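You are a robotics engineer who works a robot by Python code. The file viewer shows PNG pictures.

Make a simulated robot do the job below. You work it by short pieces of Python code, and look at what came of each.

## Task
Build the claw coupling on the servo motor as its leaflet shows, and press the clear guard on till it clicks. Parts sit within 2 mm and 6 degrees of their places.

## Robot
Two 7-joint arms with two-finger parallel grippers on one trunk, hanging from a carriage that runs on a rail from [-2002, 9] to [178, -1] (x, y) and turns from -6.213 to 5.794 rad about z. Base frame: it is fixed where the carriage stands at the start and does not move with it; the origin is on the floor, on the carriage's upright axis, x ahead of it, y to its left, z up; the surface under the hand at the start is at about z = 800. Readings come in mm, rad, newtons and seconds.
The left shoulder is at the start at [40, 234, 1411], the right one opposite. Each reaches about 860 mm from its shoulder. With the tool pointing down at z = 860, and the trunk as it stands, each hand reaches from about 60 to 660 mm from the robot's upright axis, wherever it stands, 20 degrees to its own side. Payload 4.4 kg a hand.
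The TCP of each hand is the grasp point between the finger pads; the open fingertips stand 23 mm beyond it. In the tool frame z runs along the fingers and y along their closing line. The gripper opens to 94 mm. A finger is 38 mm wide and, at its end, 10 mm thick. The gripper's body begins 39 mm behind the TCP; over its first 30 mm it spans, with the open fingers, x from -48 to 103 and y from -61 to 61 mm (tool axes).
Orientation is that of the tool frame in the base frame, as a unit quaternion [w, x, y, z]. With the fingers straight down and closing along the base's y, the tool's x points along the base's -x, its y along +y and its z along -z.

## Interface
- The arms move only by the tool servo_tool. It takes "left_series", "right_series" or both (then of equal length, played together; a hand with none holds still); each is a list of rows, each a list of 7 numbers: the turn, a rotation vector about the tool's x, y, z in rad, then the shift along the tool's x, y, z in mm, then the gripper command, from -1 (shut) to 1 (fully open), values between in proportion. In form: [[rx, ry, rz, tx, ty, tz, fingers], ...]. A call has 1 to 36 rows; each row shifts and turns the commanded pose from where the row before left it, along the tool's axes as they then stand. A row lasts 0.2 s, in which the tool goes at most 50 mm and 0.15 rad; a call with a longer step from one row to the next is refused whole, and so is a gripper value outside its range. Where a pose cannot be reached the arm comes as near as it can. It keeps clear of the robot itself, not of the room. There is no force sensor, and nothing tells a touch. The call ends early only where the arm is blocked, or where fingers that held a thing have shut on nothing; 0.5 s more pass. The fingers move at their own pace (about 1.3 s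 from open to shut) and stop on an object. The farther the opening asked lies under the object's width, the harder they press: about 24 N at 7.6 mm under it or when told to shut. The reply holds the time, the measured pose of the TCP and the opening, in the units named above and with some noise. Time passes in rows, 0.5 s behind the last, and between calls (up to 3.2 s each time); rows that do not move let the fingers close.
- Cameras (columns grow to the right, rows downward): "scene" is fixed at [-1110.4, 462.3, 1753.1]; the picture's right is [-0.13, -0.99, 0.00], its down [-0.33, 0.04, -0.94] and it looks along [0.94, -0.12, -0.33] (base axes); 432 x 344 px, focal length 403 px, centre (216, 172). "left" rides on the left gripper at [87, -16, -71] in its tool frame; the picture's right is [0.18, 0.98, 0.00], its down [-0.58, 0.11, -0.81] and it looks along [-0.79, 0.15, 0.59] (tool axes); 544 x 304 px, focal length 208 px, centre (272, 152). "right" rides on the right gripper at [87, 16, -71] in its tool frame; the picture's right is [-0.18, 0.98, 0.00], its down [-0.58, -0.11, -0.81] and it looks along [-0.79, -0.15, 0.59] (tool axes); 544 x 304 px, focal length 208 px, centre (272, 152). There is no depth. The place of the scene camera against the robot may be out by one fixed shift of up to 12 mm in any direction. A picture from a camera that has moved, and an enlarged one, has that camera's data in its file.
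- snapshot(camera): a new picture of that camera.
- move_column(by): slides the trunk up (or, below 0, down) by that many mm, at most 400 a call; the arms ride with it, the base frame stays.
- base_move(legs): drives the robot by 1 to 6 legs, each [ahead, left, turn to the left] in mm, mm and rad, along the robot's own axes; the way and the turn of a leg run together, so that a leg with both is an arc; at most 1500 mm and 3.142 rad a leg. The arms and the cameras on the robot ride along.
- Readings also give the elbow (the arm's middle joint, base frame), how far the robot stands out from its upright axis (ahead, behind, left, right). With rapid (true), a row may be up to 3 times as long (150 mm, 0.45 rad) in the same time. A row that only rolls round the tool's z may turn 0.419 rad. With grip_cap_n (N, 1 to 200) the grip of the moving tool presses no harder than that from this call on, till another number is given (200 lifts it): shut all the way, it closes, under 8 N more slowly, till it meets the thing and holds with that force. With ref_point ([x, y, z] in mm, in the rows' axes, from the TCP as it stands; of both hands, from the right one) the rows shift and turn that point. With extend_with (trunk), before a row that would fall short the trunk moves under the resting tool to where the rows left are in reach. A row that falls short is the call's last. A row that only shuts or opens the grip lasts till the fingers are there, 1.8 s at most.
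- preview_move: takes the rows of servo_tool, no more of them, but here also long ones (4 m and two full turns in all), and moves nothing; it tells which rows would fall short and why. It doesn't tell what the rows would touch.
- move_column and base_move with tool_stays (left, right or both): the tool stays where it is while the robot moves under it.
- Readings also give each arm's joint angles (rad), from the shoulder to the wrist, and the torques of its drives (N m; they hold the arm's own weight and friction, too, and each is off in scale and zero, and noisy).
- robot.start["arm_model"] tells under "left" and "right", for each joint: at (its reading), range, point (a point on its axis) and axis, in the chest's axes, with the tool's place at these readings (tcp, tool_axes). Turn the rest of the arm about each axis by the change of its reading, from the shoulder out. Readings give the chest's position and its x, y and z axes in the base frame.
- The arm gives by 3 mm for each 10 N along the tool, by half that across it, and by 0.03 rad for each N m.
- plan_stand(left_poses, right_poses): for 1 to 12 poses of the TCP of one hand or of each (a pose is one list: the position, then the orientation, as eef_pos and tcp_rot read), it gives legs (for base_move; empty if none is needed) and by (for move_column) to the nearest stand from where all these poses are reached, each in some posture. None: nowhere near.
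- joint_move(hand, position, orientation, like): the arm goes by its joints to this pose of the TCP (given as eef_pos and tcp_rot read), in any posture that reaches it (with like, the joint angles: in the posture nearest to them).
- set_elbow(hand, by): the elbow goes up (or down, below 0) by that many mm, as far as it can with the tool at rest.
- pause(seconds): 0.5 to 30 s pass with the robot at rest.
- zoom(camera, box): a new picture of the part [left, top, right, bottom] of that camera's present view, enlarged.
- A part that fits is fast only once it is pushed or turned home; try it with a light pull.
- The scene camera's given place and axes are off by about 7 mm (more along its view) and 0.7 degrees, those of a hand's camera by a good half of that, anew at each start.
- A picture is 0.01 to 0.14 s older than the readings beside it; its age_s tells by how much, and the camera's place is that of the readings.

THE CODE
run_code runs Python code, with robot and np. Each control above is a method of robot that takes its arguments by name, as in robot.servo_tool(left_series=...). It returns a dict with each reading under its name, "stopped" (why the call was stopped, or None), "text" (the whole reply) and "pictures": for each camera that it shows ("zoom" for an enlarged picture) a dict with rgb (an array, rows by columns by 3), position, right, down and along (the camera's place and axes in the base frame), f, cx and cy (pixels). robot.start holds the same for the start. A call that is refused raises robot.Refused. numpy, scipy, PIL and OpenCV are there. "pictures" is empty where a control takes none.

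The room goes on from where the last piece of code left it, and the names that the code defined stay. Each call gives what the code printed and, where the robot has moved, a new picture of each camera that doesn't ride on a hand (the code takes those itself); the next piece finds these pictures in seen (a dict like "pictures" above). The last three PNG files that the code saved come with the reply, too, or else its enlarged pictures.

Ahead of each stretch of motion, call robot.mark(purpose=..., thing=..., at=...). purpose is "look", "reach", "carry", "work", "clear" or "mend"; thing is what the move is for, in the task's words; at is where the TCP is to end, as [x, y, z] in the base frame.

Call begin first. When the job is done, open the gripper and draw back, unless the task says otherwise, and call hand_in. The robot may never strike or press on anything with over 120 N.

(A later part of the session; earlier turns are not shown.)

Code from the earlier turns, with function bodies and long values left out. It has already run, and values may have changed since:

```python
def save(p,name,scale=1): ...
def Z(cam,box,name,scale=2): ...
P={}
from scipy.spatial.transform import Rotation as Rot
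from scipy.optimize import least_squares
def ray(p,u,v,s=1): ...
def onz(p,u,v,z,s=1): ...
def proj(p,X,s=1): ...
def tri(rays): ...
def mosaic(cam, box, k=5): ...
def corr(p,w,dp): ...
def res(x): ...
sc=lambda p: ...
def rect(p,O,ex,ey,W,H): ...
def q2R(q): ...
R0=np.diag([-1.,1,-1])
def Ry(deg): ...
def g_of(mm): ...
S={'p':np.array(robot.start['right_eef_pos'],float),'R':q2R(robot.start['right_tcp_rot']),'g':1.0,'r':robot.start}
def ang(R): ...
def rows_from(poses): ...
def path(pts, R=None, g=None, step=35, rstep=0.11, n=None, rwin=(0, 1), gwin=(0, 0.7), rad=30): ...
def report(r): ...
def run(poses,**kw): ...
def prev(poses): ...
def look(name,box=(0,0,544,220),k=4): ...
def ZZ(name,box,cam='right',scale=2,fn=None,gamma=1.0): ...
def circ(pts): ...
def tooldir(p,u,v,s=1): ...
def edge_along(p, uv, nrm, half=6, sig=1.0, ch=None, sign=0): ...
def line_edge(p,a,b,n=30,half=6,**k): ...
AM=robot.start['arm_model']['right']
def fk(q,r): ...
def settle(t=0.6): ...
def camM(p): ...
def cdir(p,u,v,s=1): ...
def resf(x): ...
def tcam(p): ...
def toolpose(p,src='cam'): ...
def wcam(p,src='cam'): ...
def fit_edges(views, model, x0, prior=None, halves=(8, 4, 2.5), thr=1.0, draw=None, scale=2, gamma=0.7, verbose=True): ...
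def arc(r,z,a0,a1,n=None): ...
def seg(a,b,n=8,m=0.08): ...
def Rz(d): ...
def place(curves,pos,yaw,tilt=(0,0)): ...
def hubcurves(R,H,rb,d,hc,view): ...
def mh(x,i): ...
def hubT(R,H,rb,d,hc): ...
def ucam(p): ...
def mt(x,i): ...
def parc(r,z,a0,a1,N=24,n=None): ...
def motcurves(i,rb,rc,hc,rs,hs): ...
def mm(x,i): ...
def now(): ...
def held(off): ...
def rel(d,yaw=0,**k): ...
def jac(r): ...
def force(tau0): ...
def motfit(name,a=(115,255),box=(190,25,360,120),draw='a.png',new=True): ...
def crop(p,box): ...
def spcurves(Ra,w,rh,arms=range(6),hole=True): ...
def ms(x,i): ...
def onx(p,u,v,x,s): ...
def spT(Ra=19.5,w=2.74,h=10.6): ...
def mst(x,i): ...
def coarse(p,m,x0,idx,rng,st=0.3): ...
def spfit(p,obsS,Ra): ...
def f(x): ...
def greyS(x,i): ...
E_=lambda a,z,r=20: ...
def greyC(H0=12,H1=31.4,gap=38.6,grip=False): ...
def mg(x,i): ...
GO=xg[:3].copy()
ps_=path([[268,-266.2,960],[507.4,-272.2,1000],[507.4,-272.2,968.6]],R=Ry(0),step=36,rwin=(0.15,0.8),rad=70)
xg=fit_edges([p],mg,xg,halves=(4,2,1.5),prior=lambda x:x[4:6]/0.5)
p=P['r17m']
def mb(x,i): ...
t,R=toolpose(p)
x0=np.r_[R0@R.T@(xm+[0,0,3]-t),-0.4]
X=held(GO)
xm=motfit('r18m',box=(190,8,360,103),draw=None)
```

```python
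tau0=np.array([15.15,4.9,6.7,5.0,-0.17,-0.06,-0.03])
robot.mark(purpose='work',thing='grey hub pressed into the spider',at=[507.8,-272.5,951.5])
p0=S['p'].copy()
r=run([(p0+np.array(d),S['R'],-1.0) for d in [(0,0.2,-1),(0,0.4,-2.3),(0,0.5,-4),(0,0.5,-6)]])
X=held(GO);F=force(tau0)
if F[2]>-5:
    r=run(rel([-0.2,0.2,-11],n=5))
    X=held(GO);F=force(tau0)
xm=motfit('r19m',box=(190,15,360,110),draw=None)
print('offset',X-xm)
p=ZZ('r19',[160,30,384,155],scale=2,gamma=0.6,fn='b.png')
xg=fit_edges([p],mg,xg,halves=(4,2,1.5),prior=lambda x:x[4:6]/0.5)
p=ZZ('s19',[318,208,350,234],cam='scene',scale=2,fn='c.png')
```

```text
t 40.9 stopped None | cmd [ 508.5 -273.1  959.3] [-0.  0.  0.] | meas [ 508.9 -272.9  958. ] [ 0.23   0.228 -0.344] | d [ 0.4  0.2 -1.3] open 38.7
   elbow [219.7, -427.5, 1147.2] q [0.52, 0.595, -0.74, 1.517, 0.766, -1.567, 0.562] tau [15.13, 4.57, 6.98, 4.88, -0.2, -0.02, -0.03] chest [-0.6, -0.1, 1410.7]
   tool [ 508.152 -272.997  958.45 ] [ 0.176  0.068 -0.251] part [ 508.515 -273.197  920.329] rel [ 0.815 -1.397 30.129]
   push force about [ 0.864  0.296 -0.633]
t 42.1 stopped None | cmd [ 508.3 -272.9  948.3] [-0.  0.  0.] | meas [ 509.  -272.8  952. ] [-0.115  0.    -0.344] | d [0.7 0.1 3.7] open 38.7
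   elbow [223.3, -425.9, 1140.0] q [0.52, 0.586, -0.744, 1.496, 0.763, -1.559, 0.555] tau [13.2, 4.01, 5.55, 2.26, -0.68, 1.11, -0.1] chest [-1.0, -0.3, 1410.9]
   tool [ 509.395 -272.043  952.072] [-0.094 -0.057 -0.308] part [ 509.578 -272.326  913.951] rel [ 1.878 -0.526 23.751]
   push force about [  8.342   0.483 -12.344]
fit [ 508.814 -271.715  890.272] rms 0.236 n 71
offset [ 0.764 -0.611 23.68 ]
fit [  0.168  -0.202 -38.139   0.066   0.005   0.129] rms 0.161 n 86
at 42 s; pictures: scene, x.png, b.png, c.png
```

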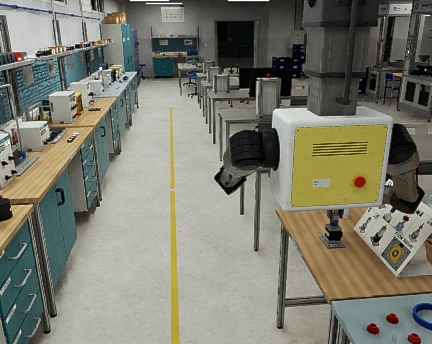

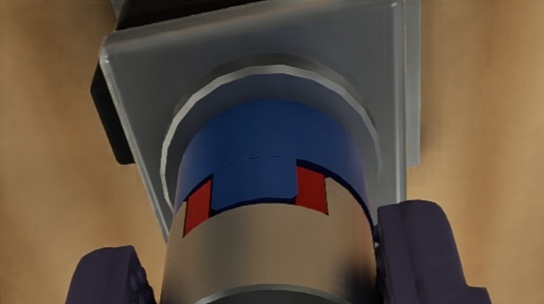

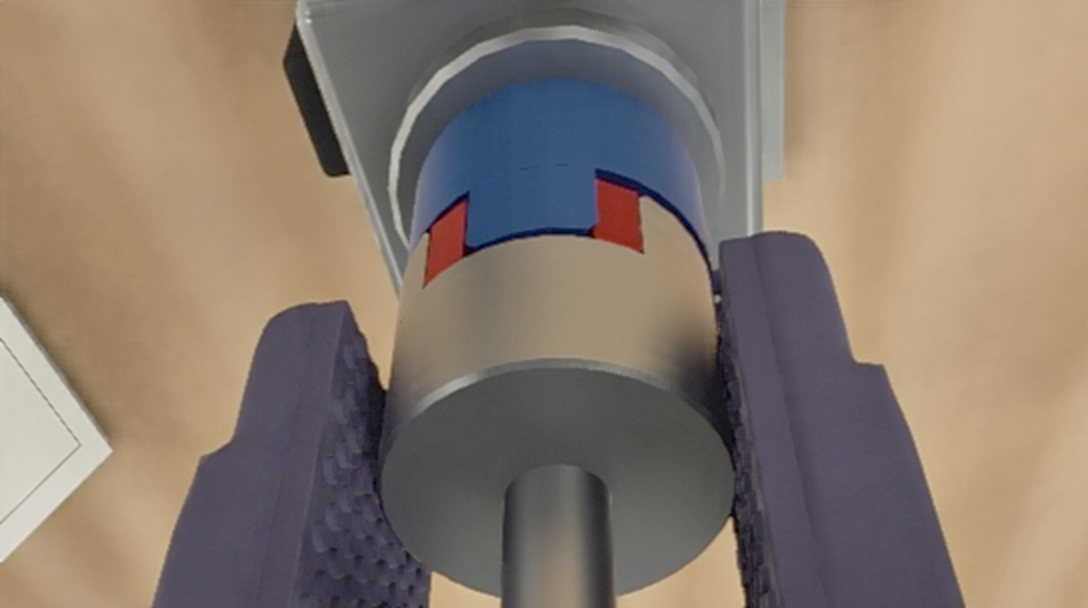

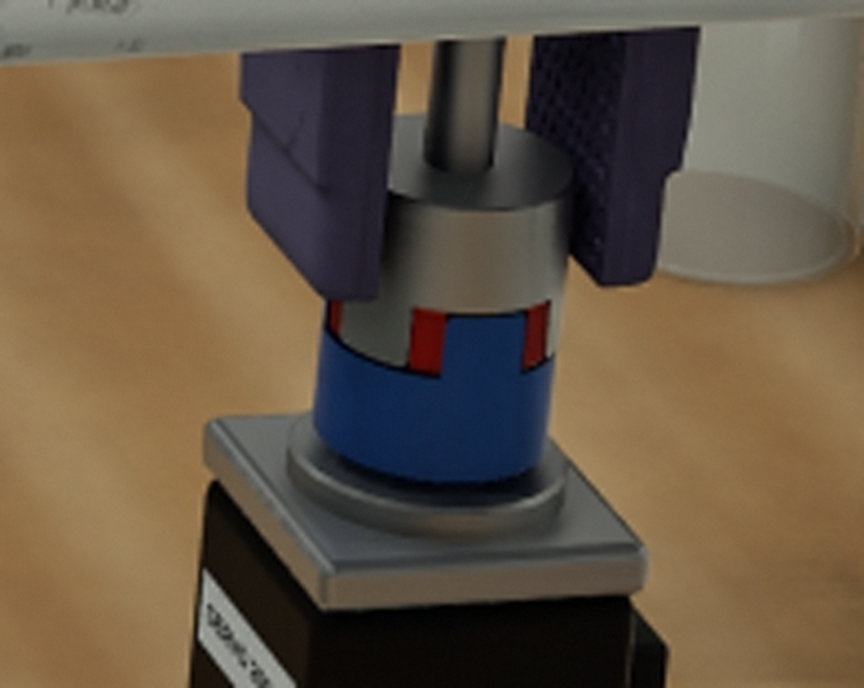

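```python
g0=wcam(P['r_guard'])
print('bottom',circ([onz(g0,*uv,798.6,2) for uv in [(540,106),(470,123),(420,160),(403,205),(600,120),(640,160)]]))
print('bottom inner',circ([onz(g0,*uv,798.6,2) for uv in [(540,118),(470,137),(430,175),(420,210),(600,135),(633,185),(520,272)]]))
for z in(860,863,866,869):
    print(z,'top',circ([onz(g0,*uv,z,2) for uv in [(560,338),(480,362),(430,430),(450,480),(545,511),(640,478),(686,415),(650,360)]]),circ([onz(g0,*uv,z+4,2) for uv in [(555,400),(490,447),(550,484),(621,436)]]))
for zt in(850,865):
    print(robot.plan_stand(right_poses=[[770,-448,zt,0,0,1,0],[508,-272,940,0,0,1,0],[508,-272,1060,0,0,1,0]])['text'])
```

```text
bottom (array([ 769.78 , -447.537]), np.float64(27.804989231080377), np.float64(0.21960263879511116))
bottom inner (array([ 770.23 , -446.979]), np.float64(24.495533290764598), np.float64(0.21604563214255645))
860 top (array([ 780.34 , -446.578]), np.float64(28.49104789006606), np.float64(0.6114667442781229)) (array([ 780.839, -447.012]), np.float64(14.348985225666768), np.float64(0.014833343720595341))
863 top (array([ 776.771, -446.677]), np.float64(28.271209373829546), np.float64(0.6067486327396404)) (array([ 777.229, -447.109]), np.float64(14.237116743264034), np.float64(0.0147176990512909))
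866 top (array([ 773.202, -446.776]), np.float64(28.051370857583727), np.float64(0.6020305212011173)) (array([ 773.619, -447.206]), np.float64(14.125248260819035), np.float64(0.014602054382014201))
869 top (array([ 769.633, -446.876]), np.float64(27.83153234133361), np.float64(0.5973124096626121)) (array([ 770.009, -447.303]), np.float64(14.013379778405529), np.float64(0.014486409712698437))
legs: [[150.0, -0.7, 0.0], [0.0, 0.0, 0.262]]
by: -400.0
legs: [[150.0, -0.7, 0.0], [0.0, 0.0, 0.262]]
by: -400.0
at 42 s; pictures: scene
```

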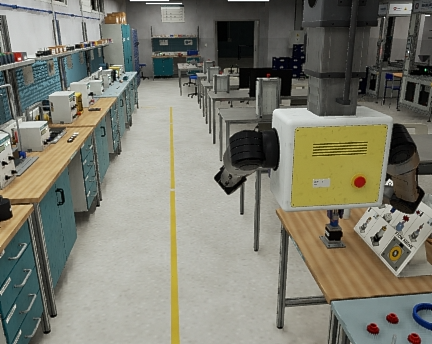

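```python
def fkall(q,base):
    pts=[np.array(a,float) for a in AM['point']]+[np.array(AM['tcp'],float)];R=np.array(AM['tool_axes'],float).T
    for i in range(6,-1,-1):
        a=np.array(AM['axis'][i]);a=a/np.linalg.norm(a);c=np.array(AM['point'][i]);M=Rot.from_rotvec(a*(q[i]-AM['at'][i])).as_matrix()
        for j in range(i+1,8): pts[j]=c+M@(pts[j]-c)
        R=M@R
    C=Rz(np.degrees(base[1]));o=np.array([base[0],0,1410.4+base[2]])
    return [o+C@p_ for p_ in pts],C@R
def ik(q0,p,R,base):
    def f(q):
        pts,Rq=fkall(q,base);return np.r_[pts[7]-p,200*Rot.from_matrix(Rq@R.T).as_rotvec(),2*(q-q0)]
    rg=np.array(AM['range']);s=least_squares(f,np.clip(q0,rg[:,0]+1e-3,rg[:,1]-1e-3),bounds=(rg[:,0],rg[:,1]));return s.x,np.linalg.norm(s.fun[:6])
q0=np.array(S['r']['right_joint angles'])
for base in [(170,0,0),(170,0,-60),(170,0,-100),(170,0.3,0),(170,0.4,0),(170,0.2,-40)]:
    print(base);q=q0
    for p_,yw in [((770,-447,930),0),((770,-447,866),0),((700,-400,1000),0),((600,-330,1065),0),((508,-272,1065),0),((508,-272,945),0)]:
        q,e=ik(q,np.array(p_,float),Ry(yw),base);print('  ',p_,round(e,1),q.round(2),fkall(q,base)[0][3].round())
```

```text
(170, 0, 0)
   (770, -447, 930) 0.1 [ 0.79  0.54 -0.69  0.71  0.86 -1.31 -0.04] [ 461. -411. 1194.]
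   (770, -447, 866) 6.6 [ 0.9   0.36 -0.69  0.18  0.87 -1.04 -0.27] [ 505. -347. 1207.]
   (700, -400, 1000) 100.5 [ 1.11  0.31 -0.7   0.03  0.84 -1.47 -0.31] [ 546. -328. 1271.]
   (600, -330, 1065) 203.4 [ 1.14  0.23 -0.71  0.03  0.81 -1.81 -0.23] [ 555. -300. 1278.]
   (508, -272, 1065) 275.0 [ 1.04  0.12 -0.71  0.03  0.77 -1.91 -0.11] [ 545. -259. 1242.]
   (508, -272, 945) 221.3 [ 0.85  0.11 -0.68  0.03  0.76 -1.58 -0.11] [ 508. -254. 1182.]
(170, 0, -60)
   (770, -447, 930) 0.0 [ 0.78  0.64 -0.67  0.94  0.88 -1.47  0.06] [ 447. -441. 1145.]
   (770, -447, 866) 0.0 [ 0.79  0.54 -0.69  0.69  0.86 -1.3  -0.05] [ 463. -408. 1134.]
   (700, -400, 1000) 0.0 [ 0.62  0.82 -0.62  1.52  0.97 -1.68  0.37] [ 388. -495. 1146.]
   (600, -330, 1065) 0.0 [ 0.5   0.92 -0.56  2.05  1.08 -1.85  0.74] [ 347. -523. 1153.]
   (508, -272, 1065) 0.0 [ 0.36  0.92 -0.58  2.37  1.05 -1.9   1.01] [ 319. -523. 1136.]
   (508, -272, 945) 0.0 [ 0.21  0.89 -0.71  2.16  0.79 -1.64  0.89] [ 285. -511. 1108.]
(170, 0, -100)
   (770, -447, 930) 0.0 [ 0.79  0.68 -0.65  1.05  0.9  -1.56  0.1 ] [ 444. -455. 1116.]
   (770, -447, 866) 0.0 [ 0.78  0.6  -0.68  0.86  0.87 -1.41  0.02] [ 451. -431. 1100.]
   (700, -400, 1000) 0.0 [ 0.66  0.84 -0.59  1.58  1.01 -1.76  0.4 ] [ 392. -501. 1118.]
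   (600, -330, 1065) 0.0 [ 0.56  0.93 -0.52  2.08  1.15 -1.93  0.77] [ 359. -525. 1124.]
   (508, -272, 1065) 0.0 [ 0.44  0.92 -0.54  2.41  1.16 -1.99  1.07] [ 337. -523. 1106.]
   (508, -272, 945) 0.0 [ 0.25  0.91 -0.68  2.24  0.87 -1.72  0.93] [ 295. -519. 1080.]
(170, 0.3, 0)
   (770, -447, 930) 0.0 [ 0.34  0.95 -0.46  1.09  1.06 -1.27  0.15] [ 463. -464. 1203.]
   (770, -447, 866) 0.0 [ 0.4   0.82 -0.5   0.83  1.02 -1.15  0.02] [ 479. -425. 1176.]
   (700, -400, 1000) 0.0 [ 0.07  1.19 -0.41  1.64  1.16 -1.29  0.52] [ 417. -528. 1263.]
   (600, -330, 1065) 0.0 [-0.09  1.48 -0.44  2.15  1.18 -1.19  0.98] [ 410. -560. 1360.]
   (508, -272, 1065) 0.0 [-0.18  1.43 -0.5   2.45  0.94 -1.28  1.3 ] [ 401. -560. 1339.]
   (508, -272, 945) 0.0 [-0.18  1.17 -0.64  2.17  0.72 -1.21  1.16] [ 372. -536. 1244.]
(170, 0.4, 0)
   (770, -447, 930) 0.0 [ 0.12  1.05 -0.34  1.16  1.15 -1.2   0.19] [ 471. -475. 1221.]
   (770, -447, 866) 0.0 [ 0.21  0.92 -0.4   0.92  1.1  -1.11  0.06] [ 483. -437. 1185.]
   (700, -400, 1000) 0.0 [-0.15  1.42 -0.43  1.69  1.32 -1.03  0.61] [ 458. -532. 1337.]
   (600, -330, 1065) 0.0 [-0.13  1.74 -0.65  2.2   1.2  -0.85  1.12] [ 471. -532. 1450.]
   (508, -272, 1065) 0.0 [-0.16  1.65 -0.71  2.49  0.85 -1.02  1.5 ] [ 467. -536. 1416.]
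   (508, -272, 945) 0.0 [-0.17  1.33 -0.81  2.2   0.67 -1.03  1.38] [ 439. -529. 1296.]
(170, 0.2, -40)
   (770, -447, 930) 0.0 [ 0.5   0.89 -0.53  1.12  1.   -1.4   0.15] [ 452. -468. 1165.]
   (770, -447, 866) 0.0 [ 0.52  0.78 -0.56  0.9   0.96 -1.26  0.05] [ 464. -437. 1143.]
   (700, -400, 1000) 0.0 [ 0.3   1.09 -0.47  1.65  1.11 -1.49  0.48] [ 401. -525. 1202.]
   (600, -330, 1065) 0.0 [ 0.14  1.28 -0.41  2.16  1.18 -1.52  0.88] [ 370. -561. 1256.]
   (508, -272, 1065) 0.0 [ 0.03  1.26 -0.45  2.47  1.05 -1.56  1.17] [ 357. -561. 1245.]
   (508, -272, 945) 0.0 [-0.06  1.1  -0.61  2.23  0.78 -1.4   1.06] [ 334. -538. 1184.]
at 42 s; pictures: none, as the robot has not moved
```

```python
robot.mark(purpose='clear',thing='grey hub with output shaft',at=[507.7,-272.3,1025])
p0=S['p'].copy()
r=run([(p0+[-0.6,0.6,2.6],S['R'],-1.0),(p0+[-0.6,0.6,3.2],S['R'],g_of(58)),(p0+[-0.6,0.6,3.2],S['R'],g_of(58))])
if r['right_opening']>48:
    r=run(path([[507.7,-272.3,1025]],g=g_of(78),step=28))
X=held([0,0,0])
p=ZZ('r20',[165,0,379,120],scale=3,gamma=0.7,fn='b.png')
p=ZZ('s20',[312,204,356,240],cam='scene',scale=2,fn='c.png')
```

```text
t 43.4 stopped None | cmd [ 507.7 -272.3  951.5] [-0.  0.  0.] | meas [ 509.9 -271.   953.1] [-0.115  0.    -0.115] | d [2.2 1.3 1.6] open 57.8
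   elbow [222.7, -423.4, 1144.6] q [0.52, 0.585, -0.747, 1.496, 0.761, -1.557, 0.552] tau [14.77, 5.36, 6.65, 4.95, -0.14, -0.07, -0.02] chest [-0.6, -0.1, 1410.7]
t 44.6 stopped None | cmd [ 507.7 -272.3 1025. ] [-0.  0.  0.] | meas [ 509.6 -271.9 1026. ] [ 0.115 -0.    -0.115] | d [1.9 0.4 1. ] open 77.8
   elbow [229.8, -439.1, 1158.3] q [0.571, 0.634, -0.698, 1.656, 0.827, -1.721, 0.611] tau [15.3, 5.25, 7.07, 4.12, -0.11, -0.14, -0.05] chest [-0.5, -0.1, 1410.7]
   tool [ 509.638 -271.974 1026.562] [ 0.099 -0.036  0.047] part [ 509.638 -271.974 1026.562] rel [  1.938  -0.174 136.362]
at 45 s; pictures: scene, b.png, c.png
```

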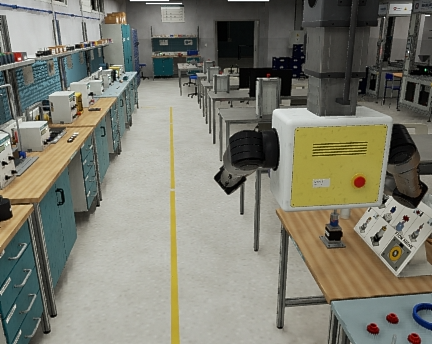

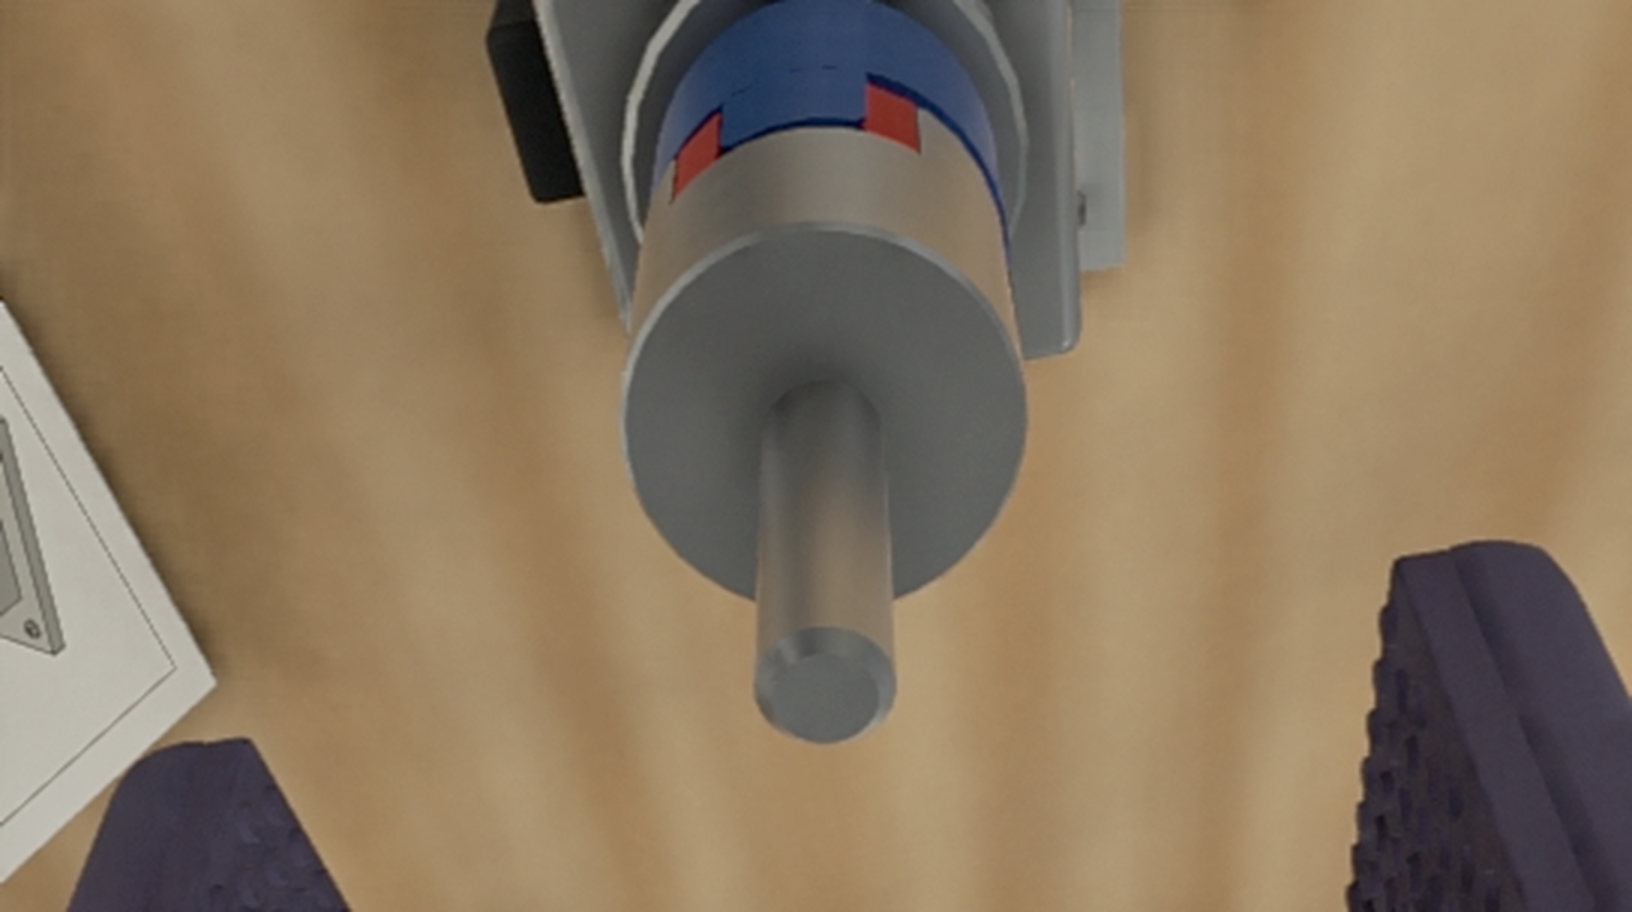

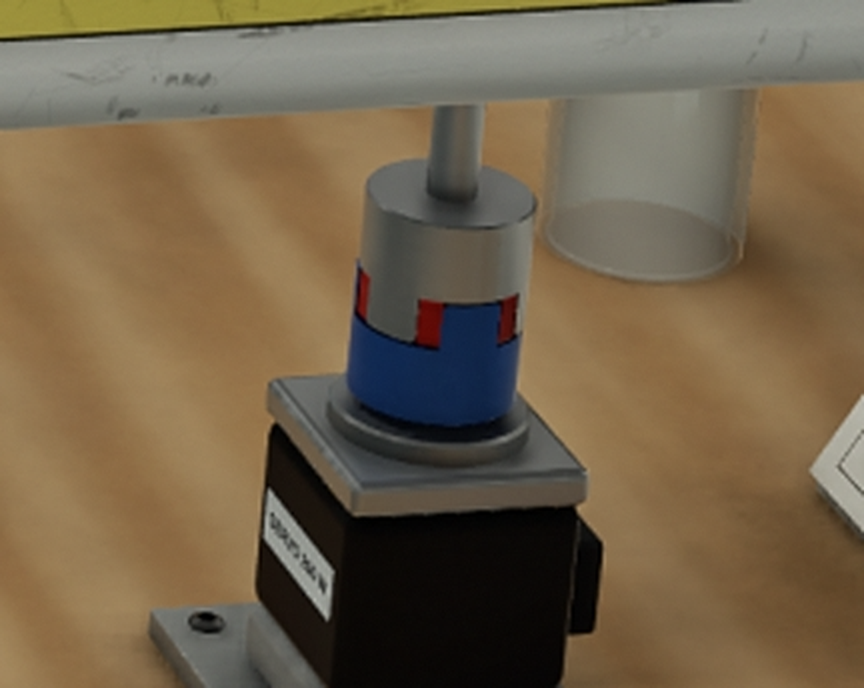

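```python
w=wcam(P['r20'])
print('shaft tip',circ([onz(w,*uv,984.4,3) for uv in [(825,627),(754,690),(896,688),(775,646),(875,645)]]),'top',circ([onz(w,*uv,945.3,3) for uv in [(825,221),(620,420),(1028,420),(700,267),(950,266)]]))
look('r20full')
robot.mark(purpose='reach',thing='clear guard',at=[674,-272,1026])
r=robot.base_move(legs=[[165,-0.9,0]]);S['r']=r;report(r);print(r['robot x, y, heading'])
if not r['stopped']:
    r=robot.base_move(legs=[[0,0,0.25]],tool_stays='right');S['r']=r;report(r)
print(r['text'])
t,R=now();print(t,ang(R))
p=look('r21');save(p,'a.png',0.7)
```

```text
shaft tip (array([ 509.568, -272.881]), np.float64(5.96561663276717), np.float64(0.04482248431527144)) top (array([ 509.738, -272.888]), np.float64(20.035879582901796), np.float64(0.12603641104365007))
t 46.5 stopped None | cmd [ 507.7 -272.3 1025. ] [-0.  0.  0.] | meas [ 670.9 -269.4 1027.1] [ 0.115 -0.114  0.229] | d [163.2   2.9   2.1] open 77.8
   elbow [391.9, -438.5, 1161.9] q [0.569, 0.634, -0.698, 1.655, 0.827, -1.721, 0.611] tau [15.6, 5.1, 7.07, 4.43, -0.17, -0.06, -0.03] chest [161.1, -0.6, 1410.6]
[160.3, 0.4, 0.006]
t 49.2 stopped None | cmd [ 507.7 -272.3 1025. ] [-0.  0.  0.] | meas [ 672.7 -270.5 1025.7] [-0.229 -0.     0.115] | d [165.    1.8   0.7] open 77.8
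   elbow [419.3, -477.6, 1192.2] q [0.272, 0.932, -0.482, 1.848, 0.948, -1.616, 0.761] tau [10.86, 11.32, 7.76, 3.9, -0.15, -0.08, -0.09] chest [161.6, -0.7, 1410.6]
time: 49.2
left_eef_pos: [666.8, 113.9, 1162.5]
left_tcp_rot: [0.0, -0.127, 0.992, -0.001]
left_opening: 93.9
left_joint angles: [0.937, 0.082, -0.932, 1.543, 0.845, -2.009, 1.079]
left_joint torques: [13.95, -6.58, 6.2, 5.54, -0.09, -0.15, -0.07]
left_elbow: [445.8, 322.5, 1205.9]
right_eef_pos: [672.7, -270.5, 1025.7]
right_tcp_rot: [-0.002, -0.001, 1.0, 0.0]
right_opening: 77.8
right_joint angles: [0.272, 0.932, -0.482, 1.848, 0.948, -1.616, 0.761]
right_joint torques: [10.86, 11.32, 7.76, 3.9, -0.15, -0.08, -0.09]
right_elbow: [419.3, -477.6, 1192.2]
trunk travel left (down, up): [-549.0, 221.0]
robot x, y, heading: [161.5, 2.0, 0.251]
stands out: [570.0, 94.0, 313.0, 610.0]
chest position: [161.6, -0.7, 1410.6]
chest axes: [[0.9678, 0.2516, 0.0], [-0.2516, 0.9678, -0.0001], [0.0, 0.0001, 1.0]]
[ 671.079 -268.815 1025.694] [-0.271 -0.03   0.081]
at 49 s; pictures: scene, a.png
```

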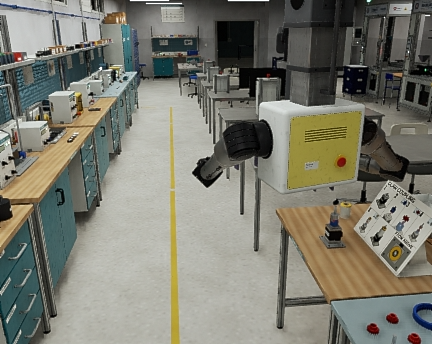

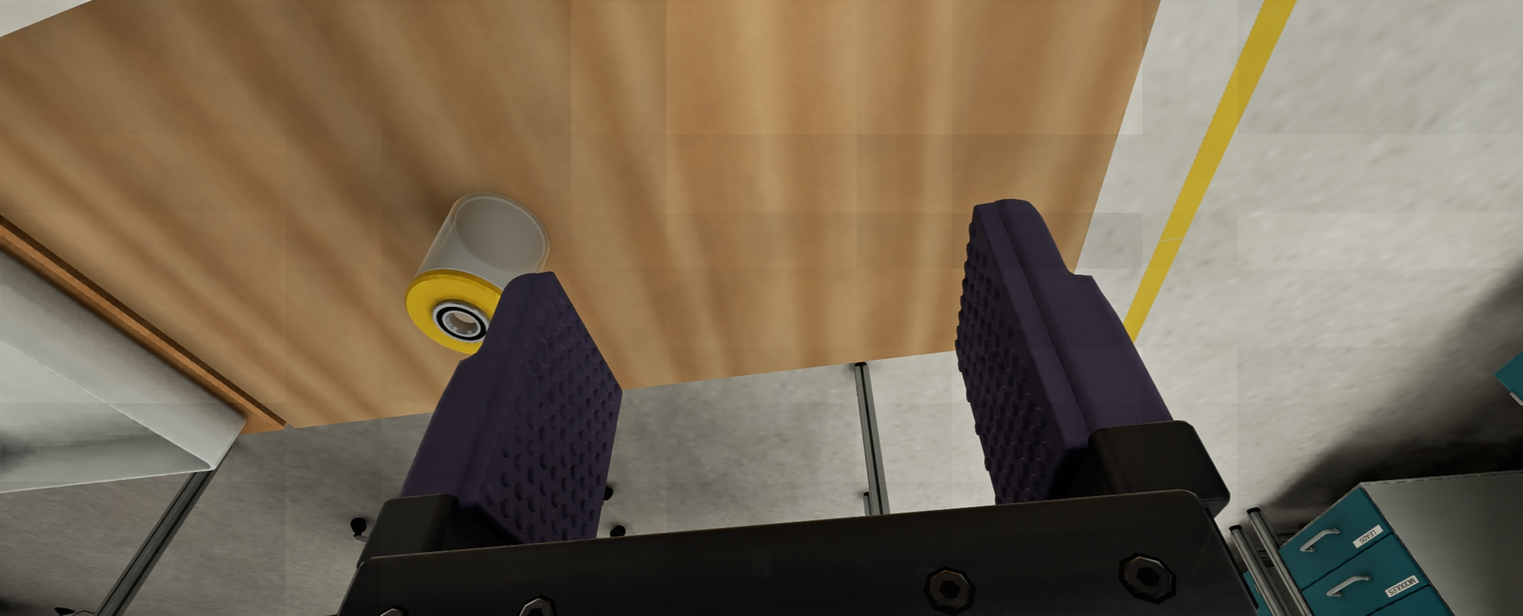

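```python
w=wcam(P['r21'])
G=tri([ray(g0,555,441,2),ray(w,461,321,0.7)]);print(G)
print(circ([onz(w,*uv,798.6,0.7) for uv in [(485,192),(458,200),(520,202),(543,223),(551,246)]]))
S['p']=(t+np.array(r['right_eef_pos']))/2;S['R']=R.copy()
gx,gy=G[0][:2]
assert abs(gx-770)<6 and abs(gy+447)<6
ps_=path([[gx,gy,950],[gx,gy,903]],R=Ry(0),step=34,rad=45)
prev(ps_+[(np.array([gx,gy,866.]),Ry(0),S['g'])])
robot.mark(purpose='reach',thing='clear guard',at=[float(gx),float(gy),903])
r=run(ps_)
settle(0.5)
X=held([0,0,0])
p=ZZ('r22',[160,10,392,140],scale=3,gamma=0.8,fn='a.png')
p=ZZ('r22b',[185,55,365,156],scale=3,gamma=0.8,fn='b.png')
```

```text
(array([ 767.683, -446.989,  872.75 ]), [1.3725458386548783, 1.3725458386550644])
(array([ 767.152, -445.025]), np.float64(28.042481874801958), np.float64(0.1380191417956635))
every row is in reach
t 51.8 stopped None | cmd [ 767.683 -446.989  903.   ] [-0.  0.  0.] | meas [ 768.3 -450.9  903. ] [0.115 0.    0.115] | d [ 0.617 -3.911  0.   ] open 77.8
   elbow [462.8, -437.0, 1186.6] q [0.459, 0.819, -0.489, 0.901, 0.976, -1.248, 0.037] tau [13.17, 14.02, 5.86, 3.54, -0.23, 0.02, 0.0] chest [161.6, -0.7, 1410.6]
t 52.3 stopped None | cmd [ 767.683 -446.989  903.   ] [-0.  0.  0.] | meas [ 768.1 -450.6  903. ] [0.115 0.    0.115] | d [ 0.417 -3.611  0.   ] open 77.8
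   elbow [462.8, -437.0, 1186.6] q [0.457, 0.819, -0.489, 0.901, 0.976, -1.248, 0.038] tau [13.19, 13.84, 5.73, 3.49, -0.17, -0.1, -0.04] chest [161.6, -0.7, 1410.6]
   tool [ 766.853 -448.077  903.458] [ 0.156 -0.071  0.204] part [ 766.853 -448.077  903.458] rel [ 259.153 -176.277   13.258]
at 52 s; pictures: scene, a.png, b.png
```

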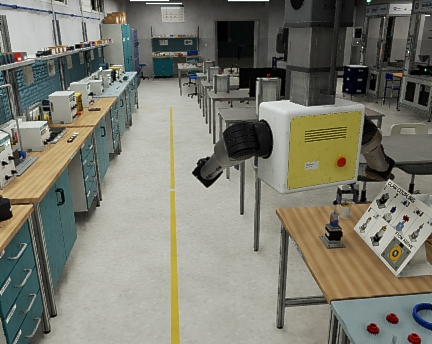

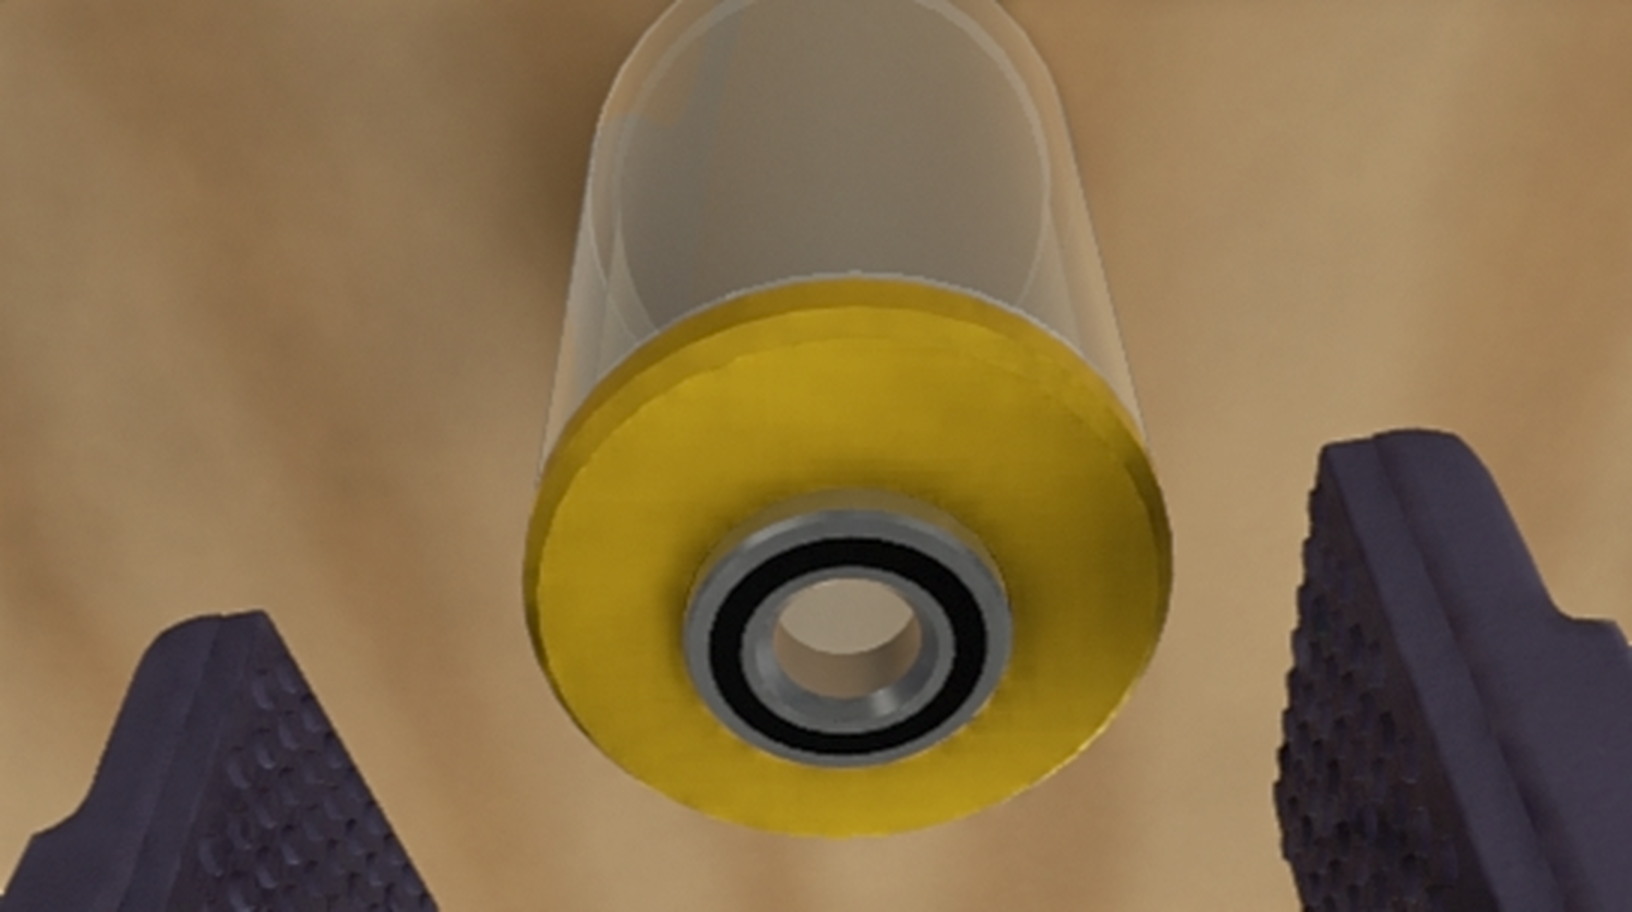

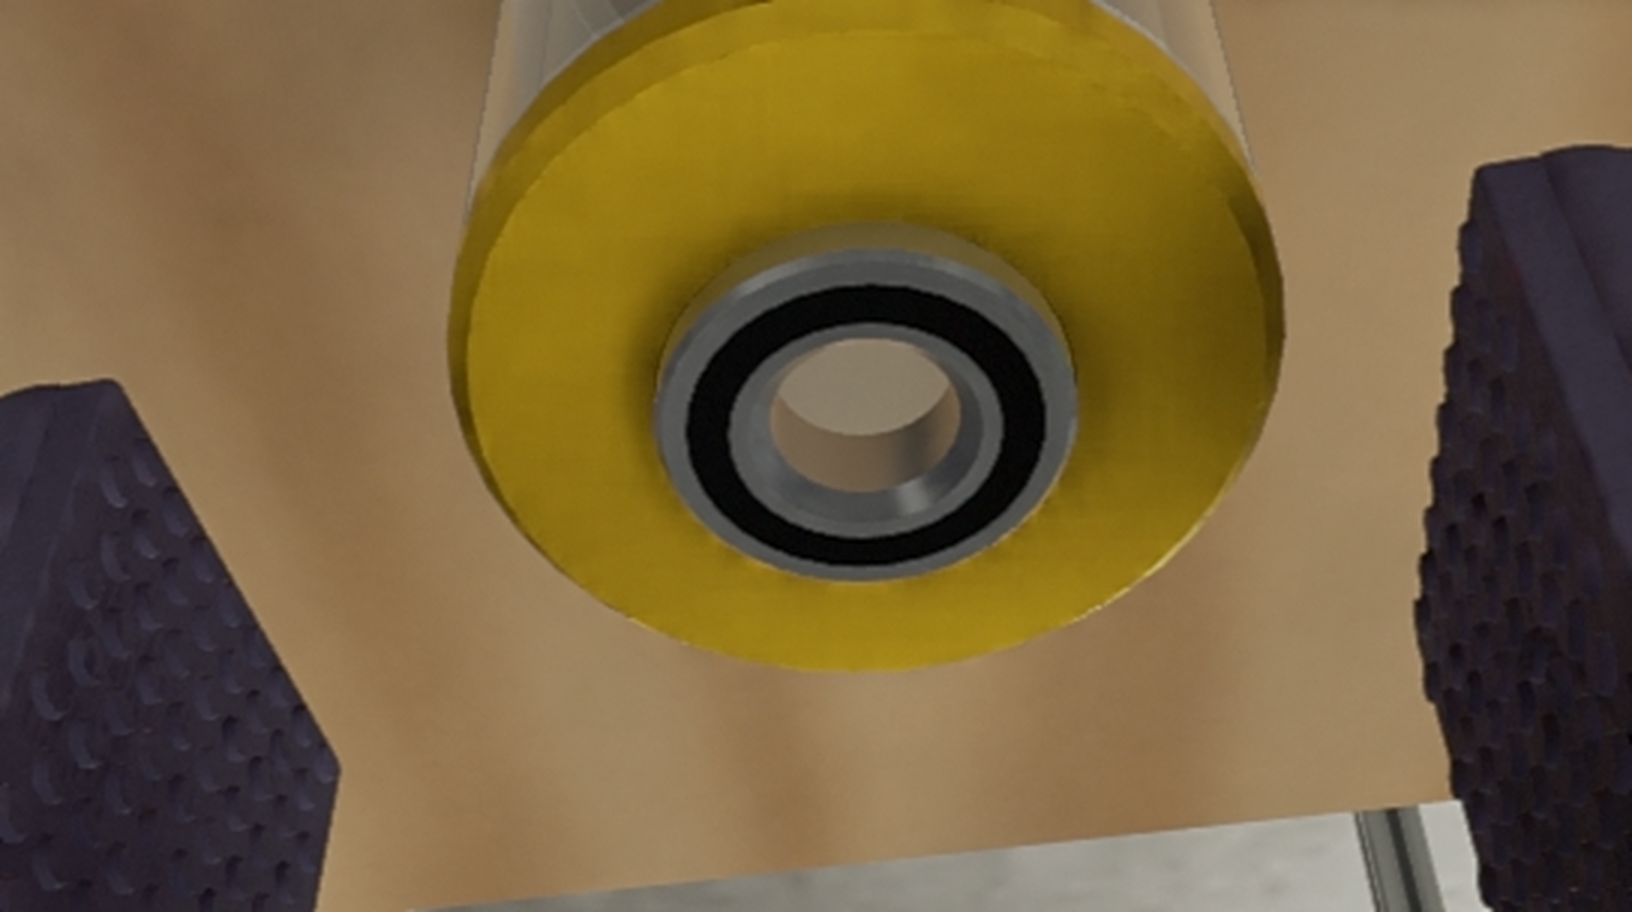

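```python
p=ZZ('r22c',[200,0,350,60],scale=3,gamma=0.8,fn='x.png')
ua,ub=ucam(P['r22']),ucam(P['r22b'])
zt=798.6-903.46
cb=circ([onz(ua,*uv,zt,3) for uv in [(675,0),(620,68),(598,125),(996,0),(1047,66)]]);print(cb)
def solvez(u,uvs,cx):
    zs=np.arange(-50,-20,0.05);cs=[circ([onz(u,*uv,z,3) for uv in uvs]) for z in zs];i=np.argmin([abs(c[0][0]-cx) for c in cs]);return zs[i]-zt,cs[i]
print('seal outer',solvez(ub,[(868,284),(686,425),(862,567),(1046,420)],cb[0][0]))
print('seal inner',solvez(ub,[(868,323),(727,430),(864,537),(1004,427)],cb[0][0]))
print('cap top',solvez(ub,[(868,29),(468,350),(860,670),(1265,330),(600,117)],cb[0][0]))
print('cap low',solvez(ua,[(855,279),(700,318),(1000,310),(600,390),(1100,378)],cb[0][0]))
print('bore',solvez(ub,[(868,338),(770,415),(864,492),(961,412)],cb[0][0]))
```

```text
(array([0.088, 3.359]), np.float64(28.021829257661263), np.float64(0.04076239458264368))
seal outer (np.float64(75.55999999999884), (array([0.079, 3.478]), np.float64(11.971793699965856), np.float64(0.029775105382780543)))
seal inner (np.float64(75.50999999999884), (array([0.097, 3.458]), np.float64(9.152340878011554), np.float64(0.05034342804913757)))
cap top (np.float64(72.20999999999903), (array([0.078, 3.468]), np.float64(26.54092715017131), np.float64(0.023701331574186902)))
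cap low (np.float64(66.20999999999937), (array([0.073, 3.73 ]), np.float64(27.517292208502276), np.float64(0.08459874457562037)))
bore (np.float64(73.70999999999894), (array([0.102, 3.511]), np.float64(6.478606747873337), np.float64(0.0725260932339092)))
at 52 s; pictures: x.png
```

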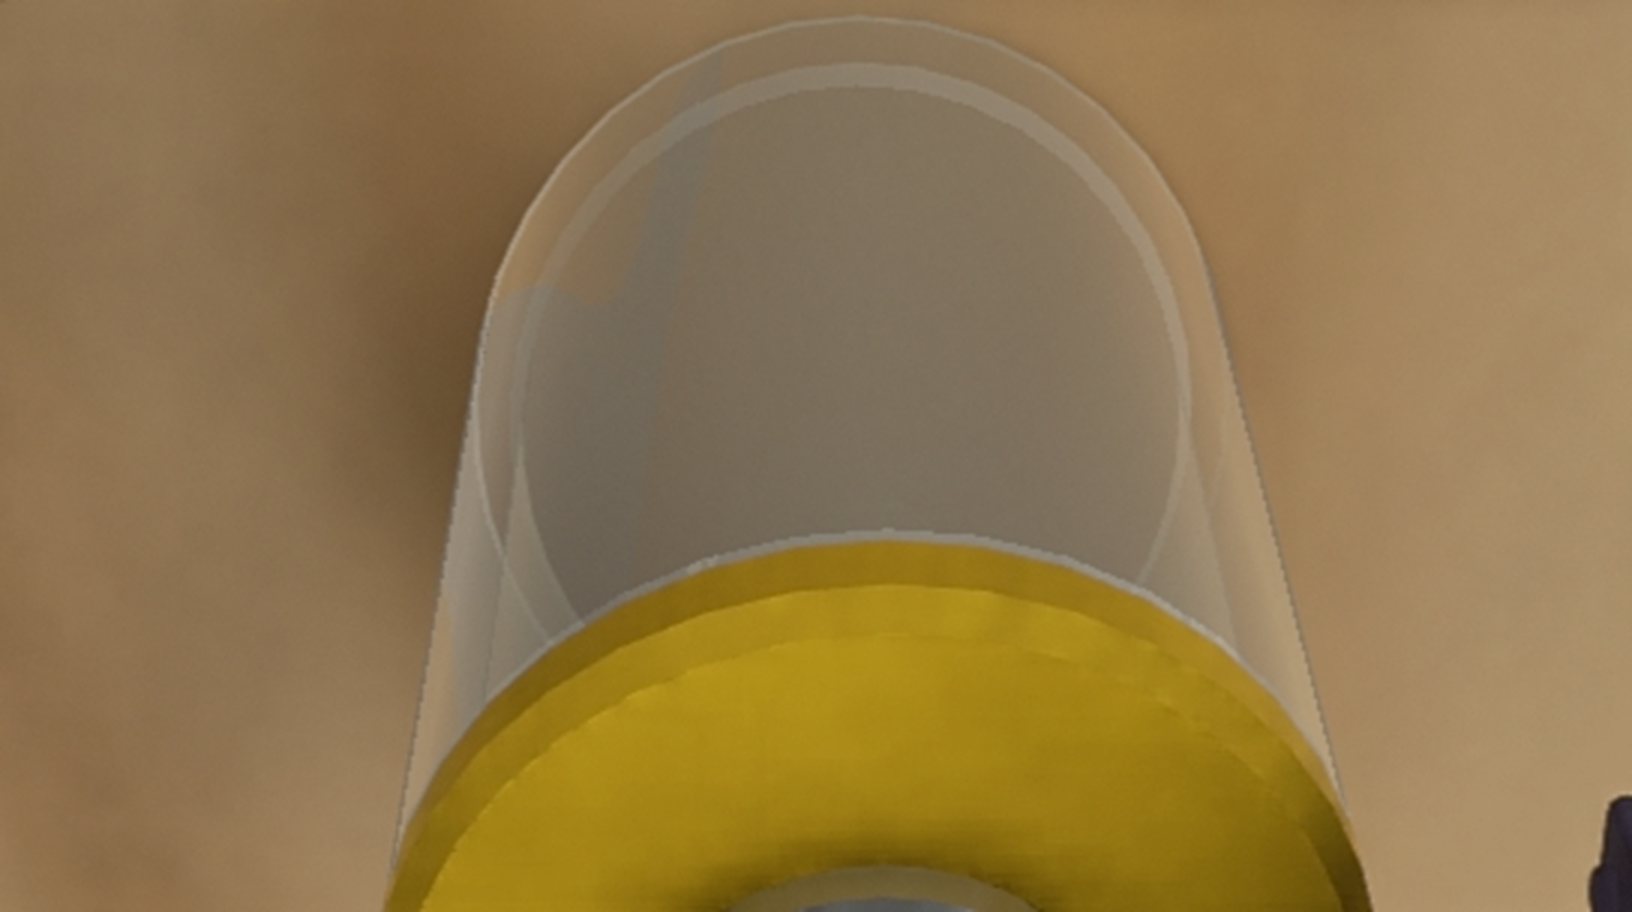

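```python
robot.mark(purpose='reach',thing='clear guard',at=[767.8,-444,866.8])
p0=S['p'].copy()
ps_=path([p0+[0.1,3.0,-14],p0+[0.1,3.0,-36.2]],g=g_of(66),n=5,gwin=(0.3,1),rad=8)
ps_+= [(ps_[-1][0],ps_[-1][1],-1.0)]*2
r=run(ps_)
X=held([0,0,0])
p=ZZ('r23',[125,15,420,180],scale=3,gamma=0.8,fn='x.png')
def guardC():
    return [arc(28,0,130,210),arc(27.5,66.2,130,215),arc(12,75.5,0,355,36),arc(9.15,75.5,0,355,36),arc(26.54,72.2,-45,25)]
def mgd(x,i): return ucam(p),place(guardC(),x[:3],0,x[3:5])
xd=coarse(p,mgd,[0,-.25,-68.5,0,0],[0,2],[3,3])
xd=fit_edges([p],mgd,xd,halves=(3,2,1.5),draw=['a.png'],scale=3)
```

```text
t 54.7 stopped None | cmd [ 767.783 -443.989  866.8  ] [-0.  0.  0.] | meas [ 767.7 -445.3  865.6] [-0.     0.115  0.115] | d [-0.083 -1.311 -1.2  ] open 55.0
   elbow [477.0, -408.7, 1172.3] q [0.504, 0.737, -0.503, 0.724, 0.953, -1.166, -0.044] tau [13.72, 12.72, 4.52, 3.46, -0.21, -0.03, -0.01] chest [161.6, -0.7, 1410.6]
   tool [ 767.824 -443.66   865.935] [0.057 0.193 0.193] part [ 767.824 -443.66   865.935] rel [ 260.124 -171.86   -24.265]
fit [ -0.179  -0.583 -67.457  -0.301  -0.207] rms 0.245 n 111
at 55 s; pictures: scene, x.png, a.png
```

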